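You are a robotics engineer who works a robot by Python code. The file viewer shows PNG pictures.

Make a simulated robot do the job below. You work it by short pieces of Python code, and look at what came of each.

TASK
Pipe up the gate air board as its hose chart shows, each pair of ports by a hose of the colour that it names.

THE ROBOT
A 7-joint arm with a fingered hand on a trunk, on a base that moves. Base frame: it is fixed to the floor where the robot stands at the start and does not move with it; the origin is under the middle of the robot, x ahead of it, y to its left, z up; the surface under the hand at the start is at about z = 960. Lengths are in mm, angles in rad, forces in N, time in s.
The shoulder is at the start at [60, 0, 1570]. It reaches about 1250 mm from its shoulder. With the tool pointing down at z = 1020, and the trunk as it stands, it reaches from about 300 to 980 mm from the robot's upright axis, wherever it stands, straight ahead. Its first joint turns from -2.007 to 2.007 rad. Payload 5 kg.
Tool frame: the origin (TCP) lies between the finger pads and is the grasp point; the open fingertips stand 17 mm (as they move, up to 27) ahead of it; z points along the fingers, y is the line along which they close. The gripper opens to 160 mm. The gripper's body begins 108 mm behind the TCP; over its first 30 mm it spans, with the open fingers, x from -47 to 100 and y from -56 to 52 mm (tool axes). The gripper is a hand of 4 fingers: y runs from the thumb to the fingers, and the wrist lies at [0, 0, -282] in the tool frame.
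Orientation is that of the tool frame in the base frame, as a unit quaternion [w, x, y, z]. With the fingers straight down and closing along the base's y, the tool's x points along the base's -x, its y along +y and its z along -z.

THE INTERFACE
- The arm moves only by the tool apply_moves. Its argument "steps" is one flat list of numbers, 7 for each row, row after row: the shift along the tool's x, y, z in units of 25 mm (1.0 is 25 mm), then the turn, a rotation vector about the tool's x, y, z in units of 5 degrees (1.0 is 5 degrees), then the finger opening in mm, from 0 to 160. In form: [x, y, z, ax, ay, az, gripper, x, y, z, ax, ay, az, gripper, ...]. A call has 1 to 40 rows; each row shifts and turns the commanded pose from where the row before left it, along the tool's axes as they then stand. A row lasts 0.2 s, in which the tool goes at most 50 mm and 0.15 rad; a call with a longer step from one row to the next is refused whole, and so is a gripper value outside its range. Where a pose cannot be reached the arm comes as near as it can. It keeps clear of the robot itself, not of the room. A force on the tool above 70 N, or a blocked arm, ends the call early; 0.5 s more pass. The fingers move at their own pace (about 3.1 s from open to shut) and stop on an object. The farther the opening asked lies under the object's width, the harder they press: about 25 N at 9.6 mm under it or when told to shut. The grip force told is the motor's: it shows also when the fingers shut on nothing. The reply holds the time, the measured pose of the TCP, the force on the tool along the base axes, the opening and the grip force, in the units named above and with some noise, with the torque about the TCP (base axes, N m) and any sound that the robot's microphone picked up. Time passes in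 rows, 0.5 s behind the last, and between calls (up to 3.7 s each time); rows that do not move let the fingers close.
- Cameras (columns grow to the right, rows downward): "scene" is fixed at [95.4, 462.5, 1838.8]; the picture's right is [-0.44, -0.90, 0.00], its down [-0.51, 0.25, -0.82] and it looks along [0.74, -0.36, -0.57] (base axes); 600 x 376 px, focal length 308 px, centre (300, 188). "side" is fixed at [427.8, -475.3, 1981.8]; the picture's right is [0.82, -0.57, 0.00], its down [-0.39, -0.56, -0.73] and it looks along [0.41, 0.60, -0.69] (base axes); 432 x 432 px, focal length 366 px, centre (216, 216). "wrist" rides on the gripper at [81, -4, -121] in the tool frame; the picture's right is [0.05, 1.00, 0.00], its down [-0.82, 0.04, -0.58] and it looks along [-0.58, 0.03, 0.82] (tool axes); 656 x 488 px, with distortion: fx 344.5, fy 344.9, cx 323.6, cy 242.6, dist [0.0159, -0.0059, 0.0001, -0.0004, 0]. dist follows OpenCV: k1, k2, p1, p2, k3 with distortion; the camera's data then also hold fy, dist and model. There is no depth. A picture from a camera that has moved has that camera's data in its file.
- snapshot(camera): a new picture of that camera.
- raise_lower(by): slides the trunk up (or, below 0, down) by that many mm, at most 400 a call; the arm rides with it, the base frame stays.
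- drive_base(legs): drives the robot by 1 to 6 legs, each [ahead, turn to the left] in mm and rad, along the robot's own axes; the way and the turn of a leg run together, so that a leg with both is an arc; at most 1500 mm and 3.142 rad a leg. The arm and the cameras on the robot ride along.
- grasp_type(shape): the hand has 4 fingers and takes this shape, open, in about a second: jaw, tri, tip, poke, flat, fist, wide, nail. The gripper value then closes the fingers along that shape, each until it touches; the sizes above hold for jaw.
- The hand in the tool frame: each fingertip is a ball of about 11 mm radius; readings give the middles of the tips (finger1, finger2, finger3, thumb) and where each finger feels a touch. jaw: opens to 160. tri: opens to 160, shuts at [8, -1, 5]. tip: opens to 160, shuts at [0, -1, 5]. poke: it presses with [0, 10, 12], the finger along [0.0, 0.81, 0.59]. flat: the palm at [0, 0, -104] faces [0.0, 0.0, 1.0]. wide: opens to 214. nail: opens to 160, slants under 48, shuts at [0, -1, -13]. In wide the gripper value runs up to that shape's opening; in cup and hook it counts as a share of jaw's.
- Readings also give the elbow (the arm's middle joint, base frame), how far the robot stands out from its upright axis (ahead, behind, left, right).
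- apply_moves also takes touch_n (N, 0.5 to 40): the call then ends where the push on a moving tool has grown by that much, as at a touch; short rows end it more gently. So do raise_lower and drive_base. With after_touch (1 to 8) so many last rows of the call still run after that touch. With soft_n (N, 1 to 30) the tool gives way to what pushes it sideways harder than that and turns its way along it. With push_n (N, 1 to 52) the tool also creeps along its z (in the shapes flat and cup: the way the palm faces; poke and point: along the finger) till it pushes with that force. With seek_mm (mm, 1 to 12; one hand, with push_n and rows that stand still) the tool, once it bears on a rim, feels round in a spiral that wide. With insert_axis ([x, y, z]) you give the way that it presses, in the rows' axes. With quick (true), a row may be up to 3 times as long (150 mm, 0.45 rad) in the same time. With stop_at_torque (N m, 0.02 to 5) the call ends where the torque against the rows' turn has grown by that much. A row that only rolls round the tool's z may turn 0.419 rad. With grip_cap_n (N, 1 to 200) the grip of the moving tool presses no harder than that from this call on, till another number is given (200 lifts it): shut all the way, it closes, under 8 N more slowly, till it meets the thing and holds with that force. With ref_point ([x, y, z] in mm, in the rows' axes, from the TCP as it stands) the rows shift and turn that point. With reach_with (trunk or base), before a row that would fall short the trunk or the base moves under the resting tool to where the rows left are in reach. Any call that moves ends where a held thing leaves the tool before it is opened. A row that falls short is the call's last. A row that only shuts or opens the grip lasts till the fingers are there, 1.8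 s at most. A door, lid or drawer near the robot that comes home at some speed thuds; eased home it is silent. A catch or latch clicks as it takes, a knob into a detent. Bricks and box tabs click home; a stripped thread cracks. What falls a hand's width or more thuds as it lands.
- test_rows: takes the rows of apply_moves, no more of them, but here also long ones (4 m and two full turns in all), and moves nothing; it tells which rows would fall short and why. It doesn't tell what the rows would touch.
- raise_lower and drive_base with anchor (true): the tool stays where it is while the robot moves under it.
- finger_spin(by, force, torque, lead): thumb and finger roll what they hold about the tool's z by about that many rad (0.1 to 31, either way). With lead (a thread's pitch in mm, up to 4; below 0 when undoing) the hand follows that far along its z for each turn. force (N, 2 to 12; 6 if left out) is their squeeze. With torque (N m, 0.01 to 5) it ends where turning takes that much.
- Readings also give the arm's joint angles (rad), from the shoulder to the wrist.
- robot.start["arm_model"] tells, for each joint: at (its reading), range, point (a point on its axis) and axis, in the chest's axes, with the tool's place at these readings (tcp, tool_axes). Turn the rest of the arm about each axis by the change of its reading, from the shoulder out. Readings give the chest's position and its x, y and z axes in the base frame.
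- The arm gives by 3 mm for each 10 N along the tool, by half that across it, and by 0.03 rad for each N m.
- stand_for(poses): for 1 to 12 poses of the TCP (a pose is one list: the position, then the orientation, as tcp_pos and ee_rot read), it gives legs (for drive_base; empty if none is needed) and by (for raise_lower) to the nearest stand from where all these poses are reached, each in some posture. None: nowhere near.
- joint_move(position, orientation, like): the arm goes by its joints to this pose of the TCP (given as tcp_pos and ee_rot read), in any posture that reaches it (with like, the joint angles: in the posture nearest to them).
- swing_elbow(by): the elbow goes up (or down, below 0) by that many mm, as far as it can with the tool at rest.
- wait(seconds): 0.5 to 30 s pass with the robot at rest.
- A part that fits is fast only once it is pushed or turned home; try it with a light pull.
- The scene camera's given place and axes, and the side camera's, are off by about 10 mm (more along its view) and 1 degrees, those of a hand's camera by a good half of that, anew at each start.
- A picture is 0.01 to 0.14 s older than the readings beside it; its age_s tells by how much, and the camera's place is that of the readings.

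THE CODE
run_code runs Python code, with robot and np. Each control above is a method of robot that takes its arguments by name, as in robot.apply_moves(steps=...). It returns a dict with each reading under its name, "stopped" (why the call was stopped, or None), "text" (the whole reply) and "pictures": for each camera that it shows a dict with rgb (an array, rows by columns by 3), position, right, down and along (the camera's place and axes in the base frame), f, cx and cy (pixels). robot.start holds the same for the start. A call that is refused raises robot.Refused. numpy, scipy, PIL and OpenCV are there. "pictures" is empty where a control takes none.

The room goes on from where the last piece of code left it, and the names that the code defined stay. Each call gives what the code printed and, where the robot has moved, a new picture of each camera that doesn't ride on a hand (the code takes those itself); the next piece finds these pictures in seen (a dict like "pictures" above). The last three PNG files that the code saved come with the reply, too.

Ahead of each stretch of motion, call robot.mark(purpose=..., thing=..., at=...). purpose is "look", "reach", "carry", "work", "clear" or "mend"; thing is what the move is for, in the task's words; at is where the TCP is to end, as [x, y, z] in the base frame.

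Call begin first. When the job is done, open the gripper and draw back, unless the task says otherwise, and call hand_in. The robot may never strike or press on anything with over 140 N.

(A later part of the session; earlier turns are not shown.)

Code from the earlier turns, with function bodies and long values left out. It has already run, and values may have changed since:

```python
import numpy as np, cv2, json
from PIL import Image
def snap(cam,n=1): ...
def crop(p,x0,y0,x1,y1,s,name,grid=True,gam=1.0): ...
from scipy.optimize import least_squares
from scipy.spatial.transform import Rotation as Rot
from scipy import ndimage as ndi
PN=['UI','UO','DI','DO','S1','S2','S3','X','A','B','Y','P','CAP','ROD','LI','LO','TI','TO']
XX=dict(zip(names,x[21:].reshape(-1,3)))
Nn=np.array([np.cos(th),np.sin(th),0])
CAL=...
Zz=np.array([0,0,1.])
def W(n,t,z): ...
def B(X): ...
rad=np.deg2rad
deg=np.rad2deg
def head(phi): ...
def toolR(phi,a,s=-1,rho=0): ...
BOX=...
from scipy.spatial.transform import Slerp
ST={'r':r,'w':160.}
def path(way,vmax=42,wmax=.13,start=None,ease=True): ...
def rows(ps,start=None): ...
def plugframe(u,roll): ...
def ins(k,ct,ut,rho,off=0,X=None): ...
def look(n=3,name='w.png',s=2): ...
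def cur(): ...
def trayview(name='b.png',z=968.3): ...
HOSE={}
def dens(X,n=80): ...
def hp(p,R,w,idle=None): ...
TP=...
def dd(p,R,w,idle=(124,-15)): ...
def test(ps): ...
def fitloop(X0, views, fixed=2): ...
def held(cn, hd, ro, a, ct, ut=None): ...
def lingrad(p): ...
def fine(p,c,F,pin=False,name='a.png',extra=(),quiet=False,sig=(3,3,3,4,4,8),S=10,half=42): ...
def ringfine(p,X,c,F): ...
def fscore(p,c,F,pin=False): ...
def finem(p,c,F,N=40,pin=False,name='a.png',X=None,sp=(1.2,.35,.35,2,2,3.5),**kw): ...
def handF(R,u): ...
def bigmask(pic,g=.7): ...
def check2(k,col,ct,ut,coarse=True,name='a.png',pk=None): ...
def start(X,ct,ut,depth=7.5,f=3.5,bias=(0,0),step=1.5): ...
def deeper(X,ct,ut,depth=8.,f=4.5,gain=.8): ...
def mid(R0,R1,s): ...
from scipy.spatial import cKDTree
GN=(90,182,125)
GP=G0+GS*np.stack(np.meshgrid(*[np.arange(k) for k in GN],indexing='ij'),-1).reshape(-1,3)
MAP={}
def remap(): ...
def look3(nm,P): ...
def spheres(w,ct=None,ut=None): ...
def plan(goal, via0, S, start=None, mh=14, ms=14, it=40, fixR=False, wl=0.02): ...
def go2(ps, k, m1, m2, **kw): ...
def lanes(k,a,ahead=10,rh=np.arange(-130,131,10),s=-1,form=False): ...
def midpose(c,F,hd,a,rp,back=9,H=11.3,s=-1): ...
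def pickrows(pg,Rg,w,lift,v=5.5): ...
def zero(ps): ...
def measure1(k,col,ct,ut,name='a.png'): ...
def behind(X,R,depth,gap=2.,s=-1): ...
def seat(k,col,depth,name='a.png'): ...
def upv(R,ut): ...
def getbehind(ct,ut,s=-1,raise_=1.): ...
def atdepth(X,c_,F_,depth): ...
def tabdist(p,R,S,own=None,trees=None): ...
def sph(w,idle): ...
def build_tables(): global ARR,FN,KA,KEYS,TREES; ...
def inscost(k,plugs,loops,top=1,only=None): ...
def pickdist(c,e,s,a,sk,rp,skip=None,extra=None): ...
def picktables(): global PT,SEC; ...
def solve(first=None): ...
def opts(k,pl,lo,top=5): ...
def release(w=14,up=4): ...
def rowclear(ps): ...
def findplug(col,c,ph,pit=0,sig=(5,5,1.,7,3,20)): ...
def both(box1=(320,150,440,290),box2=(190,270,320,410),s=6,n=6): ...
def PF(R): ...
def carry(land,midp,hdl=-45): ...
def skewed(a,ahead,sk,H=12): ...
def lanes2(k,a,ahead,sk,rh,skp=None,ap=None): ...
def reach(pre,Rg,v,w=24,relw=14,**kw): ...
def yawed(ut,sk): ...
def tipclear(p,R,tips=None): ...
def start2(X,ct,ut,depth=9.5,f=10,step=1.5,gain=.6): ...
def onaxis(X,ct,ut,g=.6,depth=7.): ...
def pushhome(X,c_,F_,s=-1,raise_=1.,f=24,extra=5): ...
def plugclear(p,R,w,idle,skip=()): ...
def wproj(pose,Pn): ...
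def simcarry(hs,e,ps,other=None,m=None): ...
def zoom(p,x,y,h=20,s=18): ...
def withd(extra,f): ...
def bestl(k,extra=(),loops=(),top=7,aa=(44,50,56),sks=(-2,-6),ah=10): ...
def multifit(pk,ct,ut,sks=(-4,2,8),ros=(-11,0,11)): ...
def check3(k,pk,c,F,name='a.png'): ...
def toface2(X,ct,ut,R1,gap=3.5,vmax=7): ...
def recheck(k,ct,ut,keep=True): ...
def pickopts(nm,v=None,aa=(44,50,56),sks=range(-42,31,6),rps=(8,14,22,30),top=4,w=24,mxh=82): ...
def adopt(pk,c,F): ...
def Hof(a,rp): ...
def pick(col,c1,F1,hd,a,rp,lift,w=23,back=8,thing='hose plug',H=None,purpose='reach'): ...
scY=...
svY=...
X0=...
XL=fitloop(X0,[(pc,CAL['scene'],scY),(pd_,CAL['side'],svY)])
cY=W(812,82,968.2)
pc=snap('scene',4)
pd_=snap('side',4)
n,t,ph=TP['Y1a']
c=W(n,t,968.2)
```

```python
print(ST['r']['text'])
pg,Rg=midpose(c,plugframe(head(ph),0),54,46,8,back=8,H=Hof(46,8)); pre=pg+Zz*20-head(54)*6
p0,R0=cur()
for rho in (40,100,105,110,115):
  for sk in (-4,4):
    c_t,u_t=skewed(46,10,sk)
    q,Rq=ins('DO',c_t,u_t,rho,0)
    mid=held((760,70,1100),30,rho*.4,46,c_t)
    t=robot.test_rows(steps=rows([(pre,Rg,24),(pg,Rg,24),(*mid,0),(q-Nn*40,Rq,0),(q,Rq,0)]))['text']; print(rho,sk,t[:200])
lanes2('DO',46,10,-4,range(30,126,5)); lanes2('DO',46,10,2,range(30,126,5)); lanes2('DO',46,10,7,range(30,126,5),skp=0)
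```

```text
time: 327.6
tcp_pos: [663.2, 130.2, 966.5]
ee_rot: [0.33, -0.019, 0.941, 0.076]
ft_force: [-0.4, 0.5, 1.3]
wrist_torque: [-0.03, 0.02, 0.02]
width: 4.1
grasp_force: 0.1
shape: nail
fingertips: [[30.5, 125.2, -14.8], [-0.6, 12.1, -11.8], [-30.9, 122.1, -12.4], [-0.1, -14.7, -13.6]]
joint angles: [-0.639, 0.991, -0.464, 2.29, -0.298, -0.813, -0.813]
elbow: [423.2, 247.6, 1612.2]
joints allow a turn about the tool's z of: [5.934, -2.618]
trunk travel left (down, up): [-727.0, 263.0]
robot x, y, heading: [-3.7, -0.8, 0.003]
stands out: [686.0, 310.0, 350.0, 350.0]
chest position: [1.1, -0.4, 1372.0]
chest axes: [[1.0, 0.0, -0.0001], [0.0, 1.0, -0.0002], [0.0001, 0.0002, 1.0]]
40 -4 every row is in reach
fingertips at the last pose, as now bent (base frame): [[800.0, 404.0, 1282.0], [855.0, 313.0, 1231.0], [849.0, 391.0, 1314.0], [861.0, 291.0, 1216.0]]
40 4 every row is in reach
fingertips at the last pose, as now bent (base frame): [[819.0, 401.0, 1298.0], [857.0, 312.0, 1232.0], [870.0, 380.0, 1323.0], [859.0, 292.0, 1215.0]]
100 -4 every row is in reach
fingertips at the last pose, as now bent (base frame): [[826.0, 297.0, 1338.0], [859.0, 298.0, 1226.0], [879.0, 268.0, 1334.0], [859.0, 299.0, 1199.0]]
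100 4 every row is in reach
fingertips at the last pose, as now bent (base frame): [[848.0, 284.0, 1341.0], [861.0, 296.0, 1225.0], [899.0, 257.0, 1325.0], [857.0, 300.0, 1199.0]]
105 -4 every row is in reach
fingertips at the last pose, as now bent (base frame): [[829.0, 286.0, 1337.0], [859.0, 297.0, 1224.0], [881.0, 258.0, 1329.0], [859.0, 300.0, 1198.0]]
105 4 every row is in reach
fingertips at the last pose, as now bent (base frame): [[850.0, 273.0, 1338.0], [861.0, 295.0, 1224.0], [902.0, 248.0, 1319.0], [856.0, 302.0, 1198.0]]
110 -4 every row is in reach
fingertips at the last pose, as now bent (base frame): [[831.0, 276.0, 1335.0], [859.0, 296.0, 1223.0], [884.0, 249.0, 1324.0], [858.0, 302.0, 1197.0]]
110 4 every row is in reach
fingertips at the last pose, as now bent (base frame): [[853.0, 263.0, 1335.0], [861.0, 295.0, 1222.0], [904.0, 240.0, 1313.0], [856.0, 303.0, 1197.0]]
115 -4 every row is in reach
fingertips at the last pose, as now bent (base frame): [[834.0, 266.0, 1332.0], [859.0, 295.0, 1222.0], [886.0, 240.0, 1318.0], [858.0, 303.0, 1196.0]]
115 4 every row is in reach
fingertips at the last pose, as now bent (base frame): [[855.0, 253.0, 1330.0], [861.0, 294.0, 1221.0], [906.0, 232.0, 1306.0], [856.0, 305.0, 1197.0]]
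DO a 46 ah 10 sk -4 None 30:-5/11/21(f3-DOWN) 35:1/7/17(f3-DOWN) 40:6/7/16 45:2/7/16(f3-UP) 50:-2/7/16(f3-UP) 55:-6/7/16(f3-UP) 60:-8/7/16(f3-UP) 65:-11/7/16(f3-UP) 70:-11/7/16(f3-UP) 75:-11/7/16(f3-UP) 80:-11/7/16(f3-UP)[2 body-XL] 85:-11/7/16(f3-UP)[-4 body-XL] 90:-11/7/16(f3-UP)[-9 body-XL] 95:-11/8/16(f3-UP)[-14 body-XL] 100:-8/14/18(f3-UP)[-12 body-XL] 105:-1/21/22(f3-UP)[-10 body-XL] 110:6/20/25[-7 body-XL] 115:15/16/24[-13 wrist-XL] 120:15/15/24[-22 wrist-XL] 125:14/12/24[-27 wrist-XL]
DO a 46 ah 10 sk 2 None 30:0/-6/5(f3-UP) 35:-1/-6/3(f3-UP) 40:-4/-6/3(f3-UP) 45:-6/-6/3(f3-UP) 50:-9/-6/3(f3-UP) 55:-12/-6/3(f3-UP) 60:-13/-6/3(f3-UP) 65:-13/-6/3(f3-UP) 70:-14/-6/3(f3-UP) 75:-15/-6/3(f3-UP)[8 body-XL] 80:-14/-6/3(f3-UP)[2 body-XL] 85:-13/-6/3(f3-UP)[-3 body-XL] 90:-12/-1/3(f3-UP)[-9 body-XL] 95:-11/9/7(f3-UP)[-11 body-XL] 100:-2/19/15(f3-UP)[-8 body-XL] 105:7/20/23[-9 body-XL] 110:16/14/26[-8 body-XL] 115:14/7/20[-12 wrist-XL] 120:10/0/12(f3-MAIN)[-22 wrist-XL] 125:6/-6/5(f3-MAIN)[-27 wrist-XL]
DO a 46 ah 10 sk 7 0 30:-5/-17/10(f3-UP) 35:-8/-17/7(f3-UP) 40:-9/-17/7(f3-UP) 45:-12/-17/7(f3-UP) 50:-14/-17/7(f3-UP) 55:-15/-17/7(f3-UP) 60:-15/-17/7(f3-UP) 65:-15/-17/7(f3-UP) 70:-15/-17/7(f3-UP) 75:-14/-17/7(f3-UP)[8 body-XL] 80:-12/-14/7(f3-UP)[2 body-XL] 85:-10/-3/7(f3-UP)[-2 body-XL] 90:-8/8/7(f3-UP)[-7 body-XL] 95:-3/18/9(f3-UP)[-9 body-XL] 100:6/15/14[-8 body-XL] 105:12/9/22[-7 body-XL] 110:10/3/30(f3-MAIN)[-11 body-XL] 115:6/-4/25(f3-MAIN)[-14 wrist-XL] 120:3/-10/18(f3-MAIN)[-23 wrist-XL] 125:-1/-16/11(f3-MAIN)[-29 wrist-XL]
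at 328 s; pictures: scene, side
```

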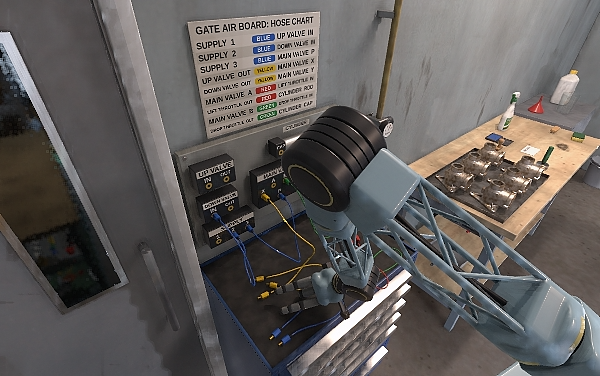

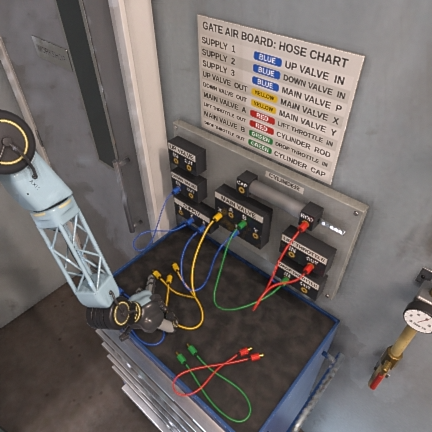

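```python
p0,R0=cur()
hd=54; a=46; rp=8
pg,Rg=midpose(c,plugframe(head(ph),0),hd,a,rp,back=8,H=Hof(a,rp)); pre=pg+Zz*20-head(hd)*6
print(B(pg).round(),B(pre).round())
v1=(p0+Zz*32+Nn*5,R0,6)
v2=(W(745,45,1012),toolR(40,47,-1,6),22)
ps=path([v1,v2,(pre,Rg,24)],vmax=30,wmax=.12)
test(ps)
for p_,R_,w_ in ps:
    P,r,nm=hp(p_,R_,20,(124,-15)); o={k:(lambda d:(round(float(d.min())),str(nm[d.argmin()])))((np.linalg.norm(P[:,None]-L[None],axis=2)-r[:,None]).min(1)-2) for k,L in HOSE.items() if k in('SP','XL','SD')}
    print(B(p_).round(),round(w_),o,plugclear(p_,R_,20,(124,-15))[0])
```

```text
[811.  83. 969.] [808.  79. 989.]
13 rows [(-10, 'th', 'SP', 8), (-9, 'wrist', 'XL', 12), (17, 'f1', 'tray', 0), (36, 'f3', 'SD', 4), (42, 'cam', 'rimF', 0), (77, 'body', 'plugS3', 12)] 
  every row is in reach
fingertips at the last pose, as now bent (base frame): [[639.0, 286.0, 996.0], [754.0, 264.0, 999.0], [664.0, 324.0, 1036.0], [778.0, 253.0, 997.0]]
[677. -31. 979.] 5 {'SP': (75, 'nails'), 'SD': (65, 'f3'), 'XL': (52, 'nails')} (43, 'f1', 'B1a')
[682. -29. 996.] 6 {'SP': (65, 'nails'), 'SD': (51, 'f3'), 'XL': (52, 'nails')} (51, 'f1', 'B1a')
[ 690.  -20. 1001.] 8 {'SP': (57, 'nails'), 'SD': (42, 'f3'), 'XL': (47, 'nails')} (47, 'f1', 'B1a')
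[ 698.  -10. 1002.] 10 {'SP': (48, 'nails'), 'SD': (37, 'f3'), 'XL': (39, 'nails')} (42, 'f1', 'B1a')
[ 707.    0. 1004.] 13 {'SP': (38, 'th'), 'SD': (36, 'f3'), 'XL': (31, 'th')} (38, 'f1', 'B1a')
[ 715.   10. 1006.] 15 {'SP': (23, 'th'), 'SD': (37, 'f3'), 'XL': (18, 'th')} (36, 'f1', 'B1a')
[ 724.   20. 1008.] 17 {'SP': (8, 'th'), 'SD': (38, 'f3'), 'XL': (12, 'th')} (36, 'f1', 'B1a')
[ 732.   30. 1009.] 19 {'SP': (-4, 'th'), 'SD': (39, 'f3'), 'XL': (17, 'th')} (36, 'f1', 'B1a')
[ 741.   40. 1011.] 21 {'SP': (-10, 'th'), 'SD': (39, 'f3'), 'XL': (25, 'th')} (36, 'f1', 'B1a')
[ 757.   51. 1008.] 22 {'SP': (4, 'th'), 'SD': (33, 'f3'), 'XL': (17, 'body')} (28, 'nails', 'Y1b')
[780.  64. 999.] 23 {'SP': (6, 'th'), 'SD': (23, 'f3'), 'XL': (2, 'body')} (18, 'nails', 'Y1b')
[798.  74. 992.] 24 {'SP': (-2, 'body'), 'SD': (18, 'f3'), 'XL': (0, 'wrist')} (12, 'nails', 'Y1a')
[808.  79. 989.] 24 {'SP': (-8, 'body'), 'SD': (18, 'f3'), 'XL': (-9, 'wrist')} (8, 'nails', 'Y1a')
at 328 s; pictures: scene, side
```

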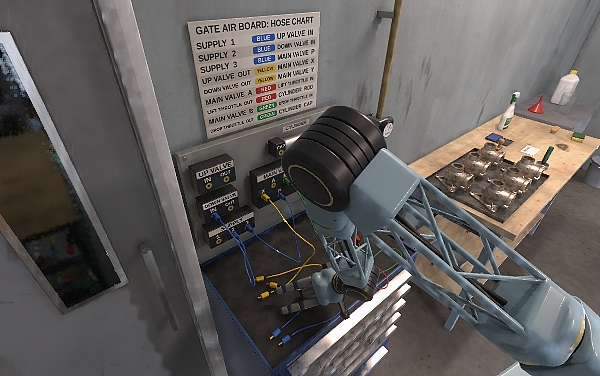

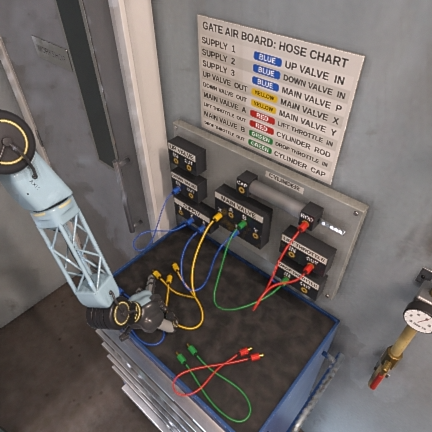

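```python
v2=(W(735,60,1006),toolR(42,47,-1,6),22)
ps=path([v1,v2,(pre,Rg,24)],vmax=30,wmax=.12)
ok=test(ps); rowclear(ps)
if ok:
    r=go2(ps,2,('clear','yellow hose'),('reach','yellow hose plug for DOWN VALVE OUT',pg))
    c1,F1,ph1=findplug('yellow' if 'yellow' in str(globals().get('COL','yellow')) else 'Y',c,ph)
    print(B(c1).round(1),ph1)
```

```text
13 rows [(-12, 'th', 'SP', 8), (-9, 'wrist', 'XL', 12), (18, 'f1', 'tray', 0), (39, 'f3', 'SD', 3), (42, 'cam', 'rimF', 0), (77, 'body', 'plugS3', 12)] 
  every row is in reach
fingertips at the last pose, as now bent (base frame): [[639.0, 286.0, 996.0], [754.0, 264.0, 999.0], [663.0, 324.0, 1036.0], [778.0, 253.0, 997.0]]
[52, 51, 42, 39, 35, 26, 16, 3, -12, -10, -2, -3, -9]
t 328.5 stop None ntz [682.2 -29.5 997.2] F [ 0.3 -0.1 -0.7] M [-0.02, 0.03, 0.02] w 6.0 gf 0.0 q [-0.635, 0.92, -0.475, 2.302, -0.358, -0.768, -0.815]
    fingertips: [[30.5, 125.2, -14.8], [-0.3, 13.3, -11.6], [-30.9, 122.1, -12.4], [-0.4, -16.2, -14.1]] | joints allow a turn about the tool's z of: [6.283, -2.967]
t 331.3 stop None ntz [808.2  81.5 989.3] F [ 0.  -0.4 -0.8] M [0.01, -0.01, 0.0] w 22.2 gf 0.1 q [-0.466, 1.086, -0.464, 1.737, -1.389, -1.049, -0.777]
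    fingertips: [[30.5, 125.2, -14.8], [-0.2, 21.7, -10.5], [-30.9, 122.1, -12.4], [0.4, -24.5, -14.5]] | joints allow a turn about the tool's z of: [3.665, -2.269]
plug [811.8  78.9 968.2] phi,pitch,roll [65.8  0.8  3. ] score 0.72 n 162 med 0.33 sd [0.1 0.3 0.1 0.1 0.2 0.4]
fine plug [814.2  82.3 967.2] phi,pitch,roll [65.6 -0.3 -0.1] n 170 med 0.1 sd [0.1 0.2 0.1 0.1 0.1 0.2]
[814.2  82.3 967.2] 65.6025000856972
at 332 s; pictures: scene, side, w.png, a.png
```

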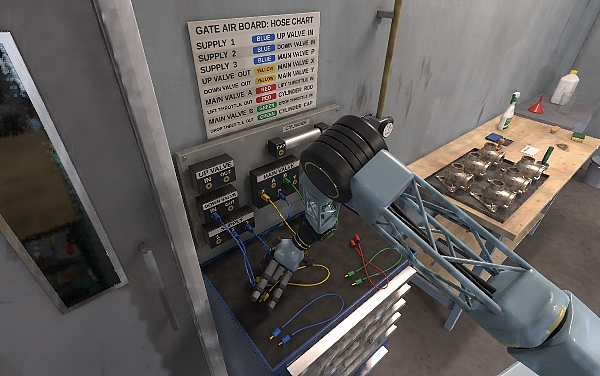

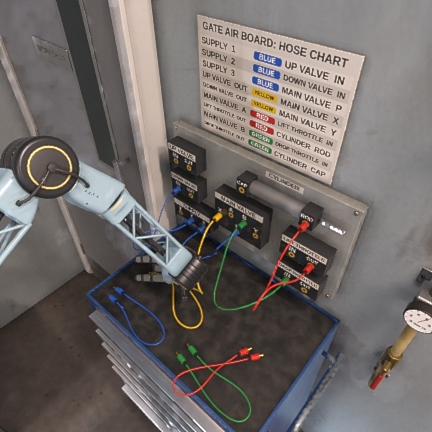

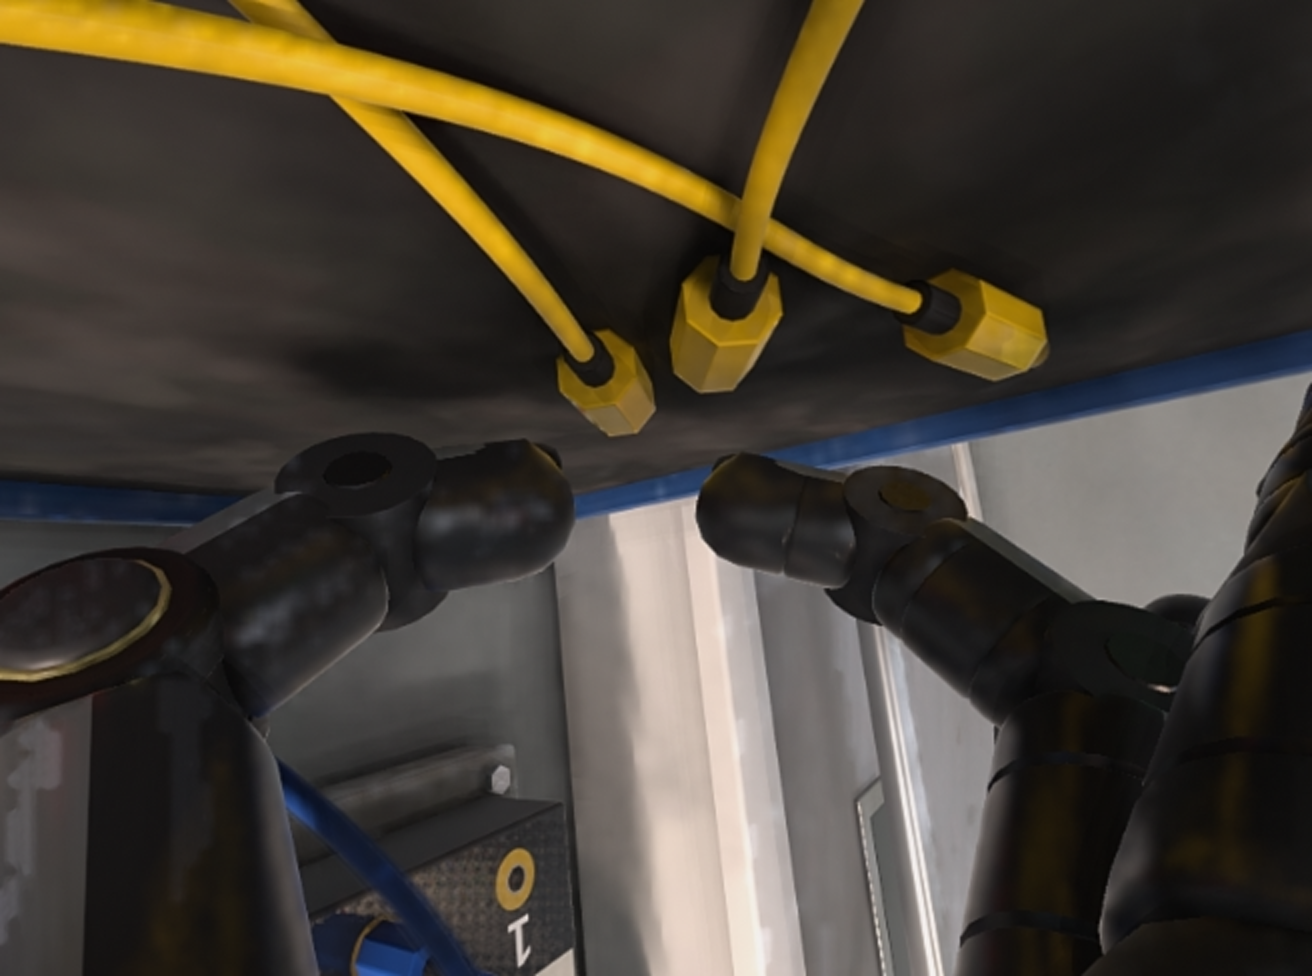

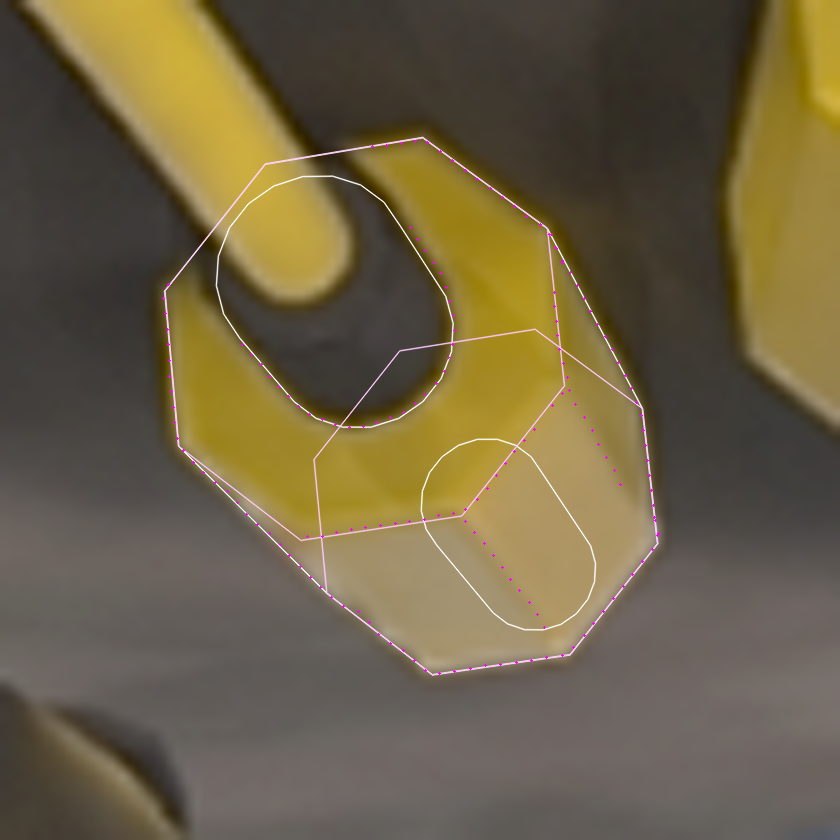

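```python
TP['Y1a']=(814.2,82.3,65.6)
ct,ut=pick('yellow',c1,F1,55,46,8,Zz*10-Nn*3,w=22,thing='yellow hose plug for DOWN VALVE OUT')
print(ct.round(1),ut.round(3))
look(3,'w.png');
```

```text
[(-17, 'wrist', 'XL', 4), (-15, 'f1', 'tray', 7), (-14, 'body', 'SP', 2), (51, 'f3', 'rimL', 7), (74, 'body', 'plugS3', 0)]
t 335.9 stop None ntz [808.6  84.3 977.3] F [-0.3  0.2 -0.5] M [0.01, 0.03, 0.0] w 7.3 gf 7.8 q [-0.456, 1.108, -0.452, 1.716, -1.393, -1.059, -0.784]
    fingertips: [[29.9, 104.7, 1.1], [0.3, 14.9, -11.6], [-30.1, 104.7, 0.3], [0.0, -17.1, -15.1]] | touch: [-, [2.9, 8.1, -2.7], -, [4.2, -7.9, -2.9]] | joints allow a turn about the tool's z of: [3.665, -2.269]
(96, 0.2, -4, 11, array([ 2.2, -0.9,  0.6]), np.float64(47.8), np.float64(-3.8))
(85, 0.19, -4, -11, array([ 2.3, -0.9,  3.2]), np.float64(40.5), np.float64(-3.8))
(79, 0.18, -4, 0, array([ 2.3, -0.9,  3.3]), np.float64(40.4), np.float64(-3.8))
(54, 0.18, 8, 0, array([ 0.1, -1. ,  4. ]), np.float64(51.0), np.float64(8.8))
fine plug [808.6  83.7 977.1] phi,pitch,roll [53.   2.2 11.6] n 100 med 0.19 sd [0.1 0.3 0.1 0.5 0.2 0.5]
a 47.9 skew -1.7 ahead 7.7 below 11.7
[ 2.3 -0.5  0.5] [-0.742 -0.031  0.67 ]
at 336 s; pictures: scene, side, a.png, w.png
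```

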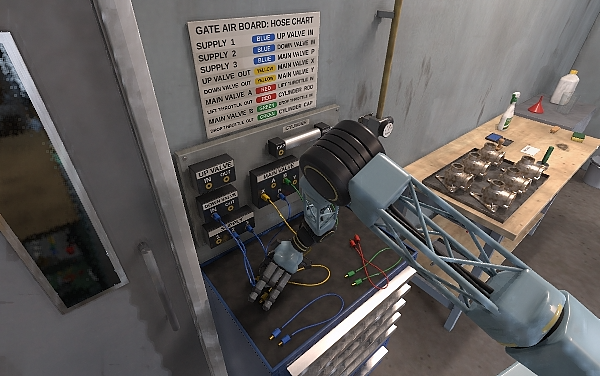

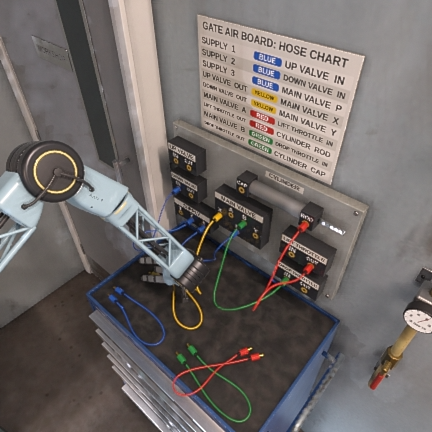

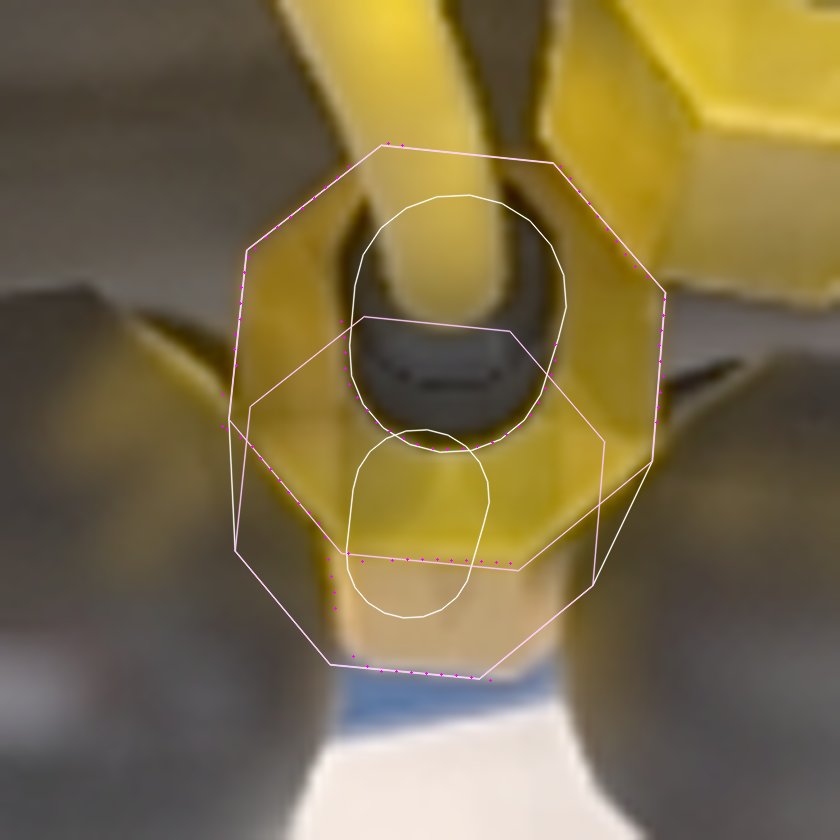

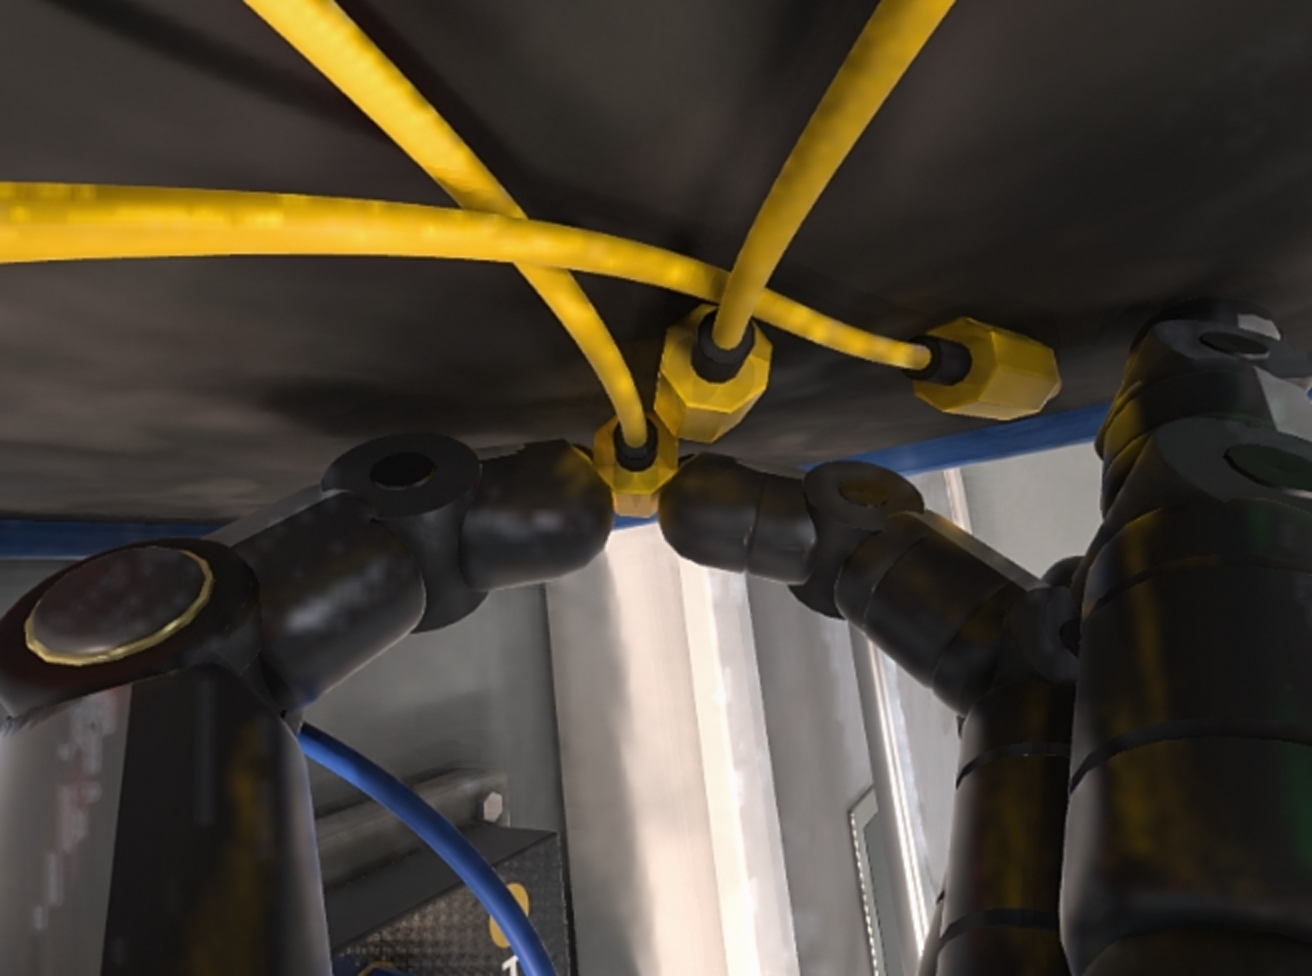

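```python
for sk in (-2,0): lanes2('DO',48,8,sk,range(100,126,4))
def hose_rows(ps,idle=None,w=10):
    for p_,R_,w_ in ps:
        P,r,nm=hp(p_,R_,w,idle); o={k:(lambda d:(round(float(d.min())),str(nm[d.argmin()])))((np.linalg.norm(P[:,None]-L[None],axis=2)-r[:,None]).min(1)-2) for k,L in HOSE.items()}
        z=B(R_[:,2]); print(B(p_).round(),'hd',round(deg(np.arctan2(z[1],z[0]))),'pit',round(deg(np.arcsin(-z[2]))),{k:v for k,v in o.items() if v[0]<25},dd(p_,R_,w,idle)[0][0])
goal=ins('DO',ct,ut,112,40)
vias=[held((735,60,1010),45,10,46,ct),held((660,20,1090),30,45,40,ct),(W(700,20,1210),ins('DO',ct,ut,100,0)[1])]
way=plan(goal,vias,spheres(10,ct,ut),ms=22)
ps=zero(path([(p_,R_,0) for p_,R_ in way],vmax=36))
test(ps); hose_rows(ps)
print(HOSE['SD'][::6].round())
```

```text
DO a 48 ah 8 sk -2 None 100:-8/13/15(f3-UP)[-12 body-XL] 104:-2/20/20(f3-UP)[-14 body-XL] 108:5/20/26[-10 body-XL] 112:12/18/26[-12 body-XL] 116:15/14/25[-20 wrist-XL] 120:14/10/23[-30 wrist-XL] 124:12/5/18[-36 wrist-XL]
DO a 48 ah 8 sk 0 None 100:-6/15/14(f3-UP)[-12 body-XL] 104:1/22/20(f3-UP)[-14 body-XL] 108:8/19/27[-9 body-XL] 112:15/14/28[-13 body-XL] 116:15/9/23[-20 wrist-XL] 120:12/4/17(f3-MAIN)[-30 wrist-XL] 124:8/0/12(f3-MAIN)[-36 wrist-XL]
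plan cost 972.1 -> 136.1 [[828.0, 49.0, 995.0], [301.0, -93.0, 1103.0], [664.0, 122.0, 1240.0]]
Traceback (most recent call last):
  File "code249", line 10, in <module>
    test(ps); hose_rows(ps)
    ~~~~^^^^
  File "code93", line 10, in test
    t=robot.test_rows(steps=rows(ps))['text']; print(len(ps),'rows',scanpath(ps),'\n ',t[:600]); return 'every row' in t
      ~~~~~~~~~~~~~~~^^^^^^^^^^^^^^^^
Refused: steps must be a list of 7 to 280 entries
at 336 s; pictures: none, as the robot has not moved
```

```python
print(GN, GP.min(0), GP.max(0), MAP['hard'].shape)
from scipy.sparse import lil_matrix
G0=GP.min(0); GS=(GP.max(0)-G0)/(np.array(GN)-1); print(GS)
def mapd(which,P):
    return ndi.map_coordinates(MAP[which],((P-G0)/GS).T,order=1,mode='nearest')
def opt(way,S,start=None,N=16,mh=12,ms=18,ws=1.,wh=3.,wa=.35,wv=.06,lev=170,nfev=30,wsS=None):
    """way: list of (p,R) incl. goal. Returns N poses (last = goal)."""
    p,R=start or cur(); pts=[(p,R)]+[(w[0],w[1]) for w in way]
    L=np.r_[0,np.cumsum([np.hypot(np.linalg.norm(b[0]-a[0]),lev*Rot.from_matrix(a[1].T@b[1]).magnitude())+1e-3 for a,b in zip(pts,pts[1:])])]
    s=np.linspace(0,L[-1],N+1); s[-1]=L[-1]
    P0=np.array([np.interp(s,L,[q[0][i] for q in pts]) for i in range(3)]).T; Q0=Slerp(L,Rot.from_matrix([q[1] for q in pts]))(s)
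    K=np.array([[0,0,0],[0,0,-lev],[lev*.4,0,-lev*.5],[0,lev*.4,-lev*.3]])
    def poses(x):
        X=np.vstack([np.zeros(6),x.reshape(-1,6),np.zeros(6)]); return P0+X[:,:3],(Rot.from_rotvec(X[:,3:]/lev)*Q0).as_matrix()
    def res(x):
        P,Rm=poses(x); Wp=np.einsum('kij,mj->kmi',Rm,S[:,:3])+P[:,None]; out=[]
        sub=np.stack([Wp[:-1]*(1-f)+Wp[1:]*f for f in (.25,.5,.75,1.)],1); Bp=B(sub.reshape(-1,3))
        dh=(mapd('hard',Bp).reshape(N,4,-1)-S[:,3]); ds=(mapd('soft',Bp).reshape(N,4,-1)-S[:,3])
        rh=np.sqrt((np.maximum(0,mh-dh)**4).sum(2)+1e-9)**.5*wh; rs=np.sqrt((np.maximum(0,ms-ds)**4).sum(2)+1e-9)**.5*ws
        Kp=(np.einsum('kij,mj->kmi',Rm,K)+P[:,None]).reshape(N+1,-1)
        V=np.diff(Kp,axis=0); A=np.vstack([np.diff(V,axis=0),np.zeros((1,12))])
        return np.hstack([rh*.5,rs*.5,V*wv,A*wa]).ravel()
    M=lil_matrix((N*32,(N-1)*6),dtype=int)
    for k in range(N):
        for j in (k-1,k,k+1):
            if 0<=j<N-1: M[k*32:(k+1)*32,j*6:(j+1)*6]=1
    x0=np.zeros((N-1)*6); so=least_squares(lambda y:res(y-1000),x0+1000,jac_sparsity=M,diff_step=3e-4,x_scale=1,max_nfev=nfev,method='trf',tr_solver='lsmr') if False else None
    # damped Gauss-Newton with small steps, so that it stays in the same lane
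    x=x0.copy(); lam=.02; c=(res(x)**2).sum(); c0=c; Md=M.toarray().astype(bool)
    for it in range(nfev):
        r0=res(x); J=np.zeros((len(r0),len(x)))
        for g in range(3):
            for d in range(6):
                idx=[j*6+d for j in range(g,N-1,3)]; y=x.copy(); y[idx]+=.3; dr=(res(y)-r0)/.3
                for i in idx: J[Md[:,i],i]=dr[Md[:,i]]
        for tr in range(8):
            dx=-np.linalg.solve(J.T@J+lam*np.eye(len(x)),J.T@r0); m=np.abs(dx).max()
            if m>12: dx*=12/m
            c2=(res(x+dx)**2).sum()
            if c2<c: x=x+dx; lam=max(lam/2,1e-3); break
            lam*=3
        else: break
        if c-c2<1e-4*c: c=c2; break
        c=c2
    P,Rm=poses(x); print('opt',round(c0),'->',round(c),'it',it); return [(P[i],Rm[i]) for i in range(1,N+1)]
S=spheres(10,ct,ut); print(len(S))
way=opt(vias+[goal],S)
ps=zero(path([(p_,R_,0) for p_,R_ in way],vmax=36))
test(ps); hose_rows(ps)
```

```text
(90, 182, 125) [ 480. -720.  930.] [1014.  366. 1674.] (90, 182, 125)
[6. 6. 6.]
188
opt 5385 -> 2295 it 29
22 rows [(-11, 'th', 'SP', 3), (0, 'wrist', 'XL', 0), (3, 'f1', 'tray', 0), (16, 'f3', 'SD', 3), (26, 'f3', 'UP', 21), (33, 'f3', 'DOWN', 21)] 
  every row is in reach
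fingertips at the last pose, as now bent (base frame): [[808.0, 280.0, 1317.0], [823.0, 286.0, 1224.0], [859.0, 251.0, 1307.0], [820.0, 296.0, 1193.0]]
[802.  78. 986.] hd 60 pit 47 {'SP': (-10, 'body'), 'SD': (24, 'f3'), 'XL': (0, 'wrist')} (3, 'f1', 'tray')
[788.  65. 999.] hd 54 pit 50 {'SP': (7, 'th'), 'SD': (19, 'f3'), 'XL': (2, 'body')} (14, 'f1', 'tray')
[ 768.   53. 1014.] hd 49 pit 54 {'SP': (10, 'th'), 'SD': (15, 'f3'), 'XL': (13, 'body')} (31, 'f1', 'tray')
[ 744.   45. 1027.] hd 50 pit 57 {'SP': (-11, 'th'), 'SD': (16, 'f3'), 'XL': (21, 'th')} (52, 'f1', 'tray')
[ 723.   42. 1038.] hd 53 pit 59 {'SP': (7, 'th'), 'SD': (16, 'f3'), 'XL': (23, 'th')} (73, 'f1', 'tray')
[ 704.   39. 1049.] hd 57 pit 59 {'SD': (18, 'f3')} (92, 'f1', 'tray')
[ 688.   39. 1063.] hd 60 pit 58 {} (99, 'f2', 'tray')
[ 677.   41. 1077.] hd 62 pit 55 {} (99, 'f2', 'tray')
[ 671.   44. 1091.] hd 62 pit 50 {} (99, 'f2', 'tray')
[ 671.   47. 1105.] hd 60 pit 46 {} (99, 'f2', 'tray')
[ 674.   52. 1117.] hd 59 pit 40 {} (99, 'f2', 'tray')
[ 681.   57. 1129.] hd 57 pit 35 {} (99, 'f2', 'tray')
[ 690.   62. 1140.] hd 55 pit 30 {} (99, 'f2', 'tray')
[ 701.   67. 1151.] hd 53 pit 25 {} (99, 'f2', 'tray')
[ 715.   72. 1161.] hd 51 pit 19 {} (99, 'f2', 'tray')
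[ 731.   77. 1170.] hd 49 pit 14 {} (99, 'f2', 'tray')
[ 750.   82. 1179.] hd 47 pit 9 {} (99, 'f2', 'tray')
[ 772.   87. 1188.] hd 45 pit 3 {} (99, 'f2', 'tray')
[ 800.   92. 1197.] hd 44 pit -3 {} (79, 'f3', 'UP')
[ 834.   95. 1205.] hd 43 pit -9 {} (52, 'f3', 'UP')
[ 862.   96. 1211.] hd 45 pit -14 {'SD': (21, 'th'), 'XL': (11, 'body')} (33, 'f3', 'UP')
[ 876.   96. 1214.] hd 46 pit -16 {'SD': (19, 'th'), 'XL': (1, 'body')} (26, 'f3', 'UP')
at 336 s; pictures: scene, side
```

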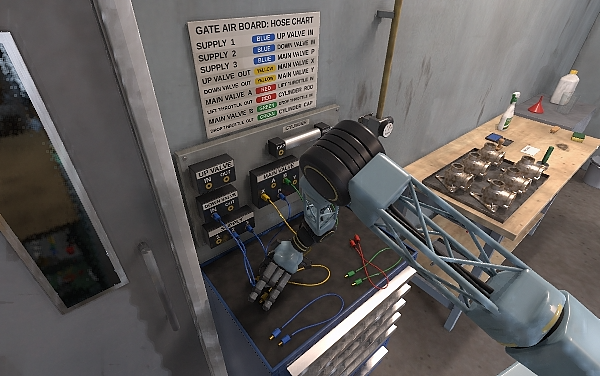

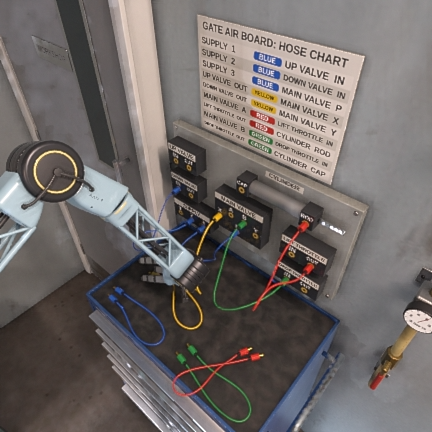

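```python
def traypts(skip=()):
    return np.vstack([np.array([n2,t2,968.2])+np.array([-8,4,18])[:,None]*np.array([np.cos(rad(p2)),np.sin(rad(p2)),0]) for k,(n2,t2,p2) in TP.items() if k not in skip])
def softmap(skip=None):
    pts=np.vstack([dens(v,200) for v in HOSE.values()])
    m=cKDTree(pts).query(GP,distance_upper_bound=120)[0].clip(0,120)-2
    if skip is not None:
        m=np.minimum(m,cKDTree(traypts(skip)).query(GP,distance_upper_bound=120)[0].clip(0,120)-8+6)
    MAP['soft']=m.reshape(GN).astype(np.float32)
softmap(['Y1a'])
res_={}
for nm_,v in dict(A=[held((760,100,1005),45,18,48,ct),held((680,85,1020),45,20,48,ct),held((660,50,1110),50,55,46,ct)],
                  B=[held((770,90,1005),25,18,50,ct),held((690,70,1020),20,20,50,ct),held((660,50,1110),35,55,46,ct)]).items():
    way=opt(v+[(W(720,70,1170),ins('DO',ct,ut,95,0)[1]),goal],S,ms=14,N=18,ws=1.5)
    ps=zero(path([(p_,R_,0) for p_,R_ in way],vmax=36)); res_[nm_]=ps
    print(nm_,len(ps)); hose_rows(ps[:10]); print([plugclear(x[0],x[1],10,None,['Y1a'])[0] for x in ps[:8]])
```

```text
opt 7562 -> 2285 it 29
A 26
[805.  83. 993.] hd 60 pit 45 {'SP': (-10, 'body'), 'SD': (21, 'f3'), 'XL': (1, 'wrist')} (4, 'f1', 'tray')
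[ 797.   79. 1020.] hd 54 pit 45 {'SP': (5, 'th'), 'SD': (12, 'f3'), 'XL': (1, 'body')} (19, 'f1', 'tray')
[ 786.   79. 1049.] hd 49 pit 43 {'SP': (-8, 'th'), 'SD': (9, 'f3'), 'XL': (15, 'body')} (36, 'f1', 'tray')
[ 772.   84. 1077.] hd 48 pit 41 {'SP': (13, 'th'), 'SD': (13, 'f3')} (54, 'f1', 'tray')
[ 757.   90. 1106.] hd 49 pit 40 {} (79, 'f1', 'tray')
[ 740.   97. 1136.] hd 52 pit 39 {} (99, 'f2', 'tray')
[ 726.  102. 1158.] hd 55 pit 39 {} (99, 'f2', 'tray')
[ 719.  105. 1171.] hd 58 pit 39 {} (99, 'f2', 'tray')
[ 714.  108. 1180.] hd 61 pit 39 {} (99, 'f2', 'tray')
[ 710.  110. 1187.] hd 63 pit 38 {} (99, 'f2', 'tray')
[(18, 'f1', 'Y2a'), (29, 'f1', 'Y2a'), (47, 'f1', 'Y2a'), (68, 'f1', 'Y2a'), (81, 'f1', 'B1a'), (101, 'f1', 'B1a'), (130, 'f1', 'B1a'), (154, 'f1', 'B1a')]
opt 12971 -> 2402 it 18
B 24
[802.  79. 983.] hd 61 pit 47 {'SP': (-13, 'body'), 'XL': (-2, 'wrist')} (2, 'f1', 'tray')
[790.  68. 992.] hd 57 pit 51 {'SP': (5, 'th'), 'SD': (21, 'f3'), 'XL': (6, 'body')} (10, 'f1', 'tray')
[ 775.   55. 1001.] hd 51 pit 56 {'SP': (7, 'th'), 'SD': (19, 'f3'), 'XL': (8, 'body')} (20, 'f1', 'tray')
[ 758.   46. 1009.] hd 48 pit 59 {'SP': (6, 'th'), 'SD': (17, 'f3'), 'XL': (16, 'body')} (31, 'f1', 'tray')
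[ 740.   39. 1015.] hd 48 pit 63 {'SP': (-12, 'th'), 'SD': (18, 'f3'), 'XL': (23, 'body')} (43, 'f1', 'tray')
[ 721.   32. 1022.] hd 49 pit 67 {'SP': (9, 'th'), 'SD': (21, 'f3'), 'XL': (23, 'th')} (55, 'f1', 'tray')
[ 701.   25. 1032.] hd 48 pit 69 {} (69, 'f1', 'tray')
[ 681.   20. 1044.] hd 48 pit 71 {} (84, 'f1', 'tray')
[ 664.   18. 1059.] hd 49 pit 70 {} (99, 'f2', 'tray')
[ 654.   21. 1075.] hd 50 pit 67 {} (99, 'f2', 'tray')
[(9, 'f2', 'Y1b'), (11, 'nails', 'Y1b'), (21, 'nails', 'Y1b'), (30, 'nails', 'Y1b'), (44, 'nails', 'Y1b'), (52, 'f1', 'B1a'), (60, 'f1', 'B1a'), (72, 'f1', 'B1a')]
at 336 s; pictures: none, as the robot has not moved
```

```python
p,R=cur(); P,r,nm=hp(p,R,10,None)
for k in ('th','f3','f1','cam'):
    print(k, np.c_[P[nm==k],r[nm==k]].round().tolist())
def viz2(poses,items=(),name='a.png',box=(620,960,-150,240,950,1330),s=2.):
    n0,n1,t0,t1,z0,z1=box; out=[]
    views=[(lambda P:np.c_[t1-P[:,1],n1-P[:,0]],t1-t0,n1-n0),(lambda P:np.c_[t1-P[:,1],z1-P[:,2]],t1-t0,z1-z0),(lambda P:np.c_[P[:,0]-n0,z1-P[:,2]],n1-n0,z1-z0)]
    Hh=int(max(v[2] for v in views)*s)
    cols={'SP':(80,120,255),'SD':(80,160,255),'XL':(255,220,0),'BT':(0,200,80),'LR':(255,60,60)}
    for v,w_,h_ in views:
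        im=np.full((Hh,int(w_*s),3),35,np.uint8)
        for k,b in BOX.items():
            if k in('wall','door','tray','jamb'): continue
            u=(v(np.array([[b[0],b[2],b[4]],[b[1],b[3],b[5]]],float))*s).astype(int); cv2.rectangle(im,tuple(u[0]),tuple(u[1]),(90,90,90),1)
        for j,(p_,R_,w,idle) in enumerate(poses):
            P,r,nm=hp(p_,R_,w,idle)
            for u,rr,m in zip((v(P)*s).astype(int),r,nm): cv2.circle(im,tuple(u),int(rr*s),{'th':(255,120,120),'f1':(120,255,120),'f3':(120,255,255),'cam':(255,120,255)}.get(m,(130,130,130)),1)
        for k,L in list(HOSE.items())+list(items): cv2.polylines(im,[(v(L)*s).astype(np.int32)],False,cols.get(k,(255,200,100)),2)
        for k in PN: cv2.circle(im,tuple((v(B(XX[k])[None])[0]*s).astype(int)),5,(200,170,0),1)
        out+=[im,np.full((Hh,4,3),255,np.uint8)]
    Image.fromarray(np.hstack(out)).save(name)
viz2([(p,R,10,None)],s=1.6)
```

```text
th [[818.0, 67.0, 986.0, 11.0], [824.0, 60.0, 987.0, 11.0], [830.0, 53.0, 989.0, 11.0], [836.0, 46.0, 990.0, 12.0], [836.0, 46.0, 990.0, 12.0], [838.0, 39.0, 993.0, 13.0], [841.0, 32.0, 997.0, 13.0], [843.0, 25.0, 1000.0, 13.0], [845.0, 19.0, 1004.0, 14.0], [848.0, 12.0, 1007.0, 14.0], [848.0, 12.0, 1007.0, 15.0], [843.0, 10.0, 1012.0, 15.0], [838.0, 8.0, 1017.0, 15.0], [834.0, 6.0, 1022.0, 15.0], [829.0, 4.0, 1026.0, 15.0], [824.0, 2.0, 1031.0, 15.0], [820.0, 0.0, 1036.0, 15.0], [815.0, -1.0, 1040.0, 15.0], [810.0, -3.0, 1045.0, 15.0], [806.0, -5.0, 1050.0, 15.0], [838.0, 48.0, 993.0, 10.0], [834.0, 43.0, 986.0, 10.0]]
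f3 [[748.0, 157.0, 1011.0, 11.0], [746.0, 151.0, 1017.0, 11.0], [744.0, 145.0, 1024.0, 12.0], [741.0, 138.0, 1030.0, 12.0], [741.0, 138.0, 1030.0, 12.0], [742.0, 132.0, 1034.0, 12.0], [743.0, 126.0, 1038.0, 12.0], [744.0, 120.0, 1042.0, 12.0], [744.0, 114.0, 1046.0, 13.0], [745.0, 108.0, 1050.0, 13.0], [746.0, 102.0, 1054.0, 13.0], [746.0, 102.0, 1054.0, 13.0], [748.0, 96.0, 1058.0, 13.0], [750.0, 90.0, 1061.0, 13.0], [751.0, 83.0, 1064.0, 13.0], [753.0, 77.0, 1068.0, 13.0], [755.0, 71.0, 1071.0, 13.0], [757.0, 65.0, 1075.0, 13.0], [759.0, 59.0, 1078.0, 13.0], [760.0, 53.0, 1081.0, 14.0], [747.0, 174.0, 1010.0, 1.0], [739.0, 166.0, 999.0, 1.0]]
f1 [[719.0, 125.0, 969.0, 11.0], [716.0, 119.0, 975.0, 11.0], [714.0, 113.0, 982.0, 12.0], [712.0, 107.0, 988.0, 12.0], [712.0, 107.0, 988.0, 12.0], [713.0, 101.0, 992.0, 12.0], [713.0, 94.0, 996.0, 12.0], [714.0, 88.0, 1000.0, 12.0], [715.0, 82.0, 1004.0, 13.0], [716.0, 76.0, 1008.0, 13.0], [716.0, 70.0, 1013.0, 13.0], [716.0, 70.0, 1013.0, 13.0], [718.0, 64.0, 1016.0, 13.0], [720.0, 58.0, 1019.0, 13.0], [722.0, 52.0, 1023.0, 13.0], [724.0, 46.0, 1026.0, 13.0], [725.0, 39.0, 1029.0, 13.0], [727.0, 33.0, 1033.0, 13.0], [729.0, 27.0, 1036.0, 13.0], [731.0, 21.0, 1040.0, 14.0], [717.0, 142.0, 968.0, 1.0], [710.0, 134.0, 958.0, 1.0]]
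cam [[724.0, -52.0, 1011.0, 19.0], [743.0, -25.0, 1038.0, 7.0], [739.0, -29.0, 1032.0, 7.0], [735.0, -33.0, 1027.0, 7.0], [732.0, -37.0, 1022.0, 7.0], [728.0, -41.0, 1017.0, 7.0], [734.0, -45.0, 1066.0, 4.0], [731.0, -48.0, 1061.0, 4.0], [727.0, -51.0, 1055.0, 4.0], [724.0, -54.0, 1049.0, 4.0], [721.0, -58.0, 1043.0, 4.0], [718.0, -61.0, 1038.0, 4.0], [715.0, -64.0, 1032.0, 4.0], [712.0, -67.0, 1026.0, 4.0]]
at 336 s; pictures: a.png
```

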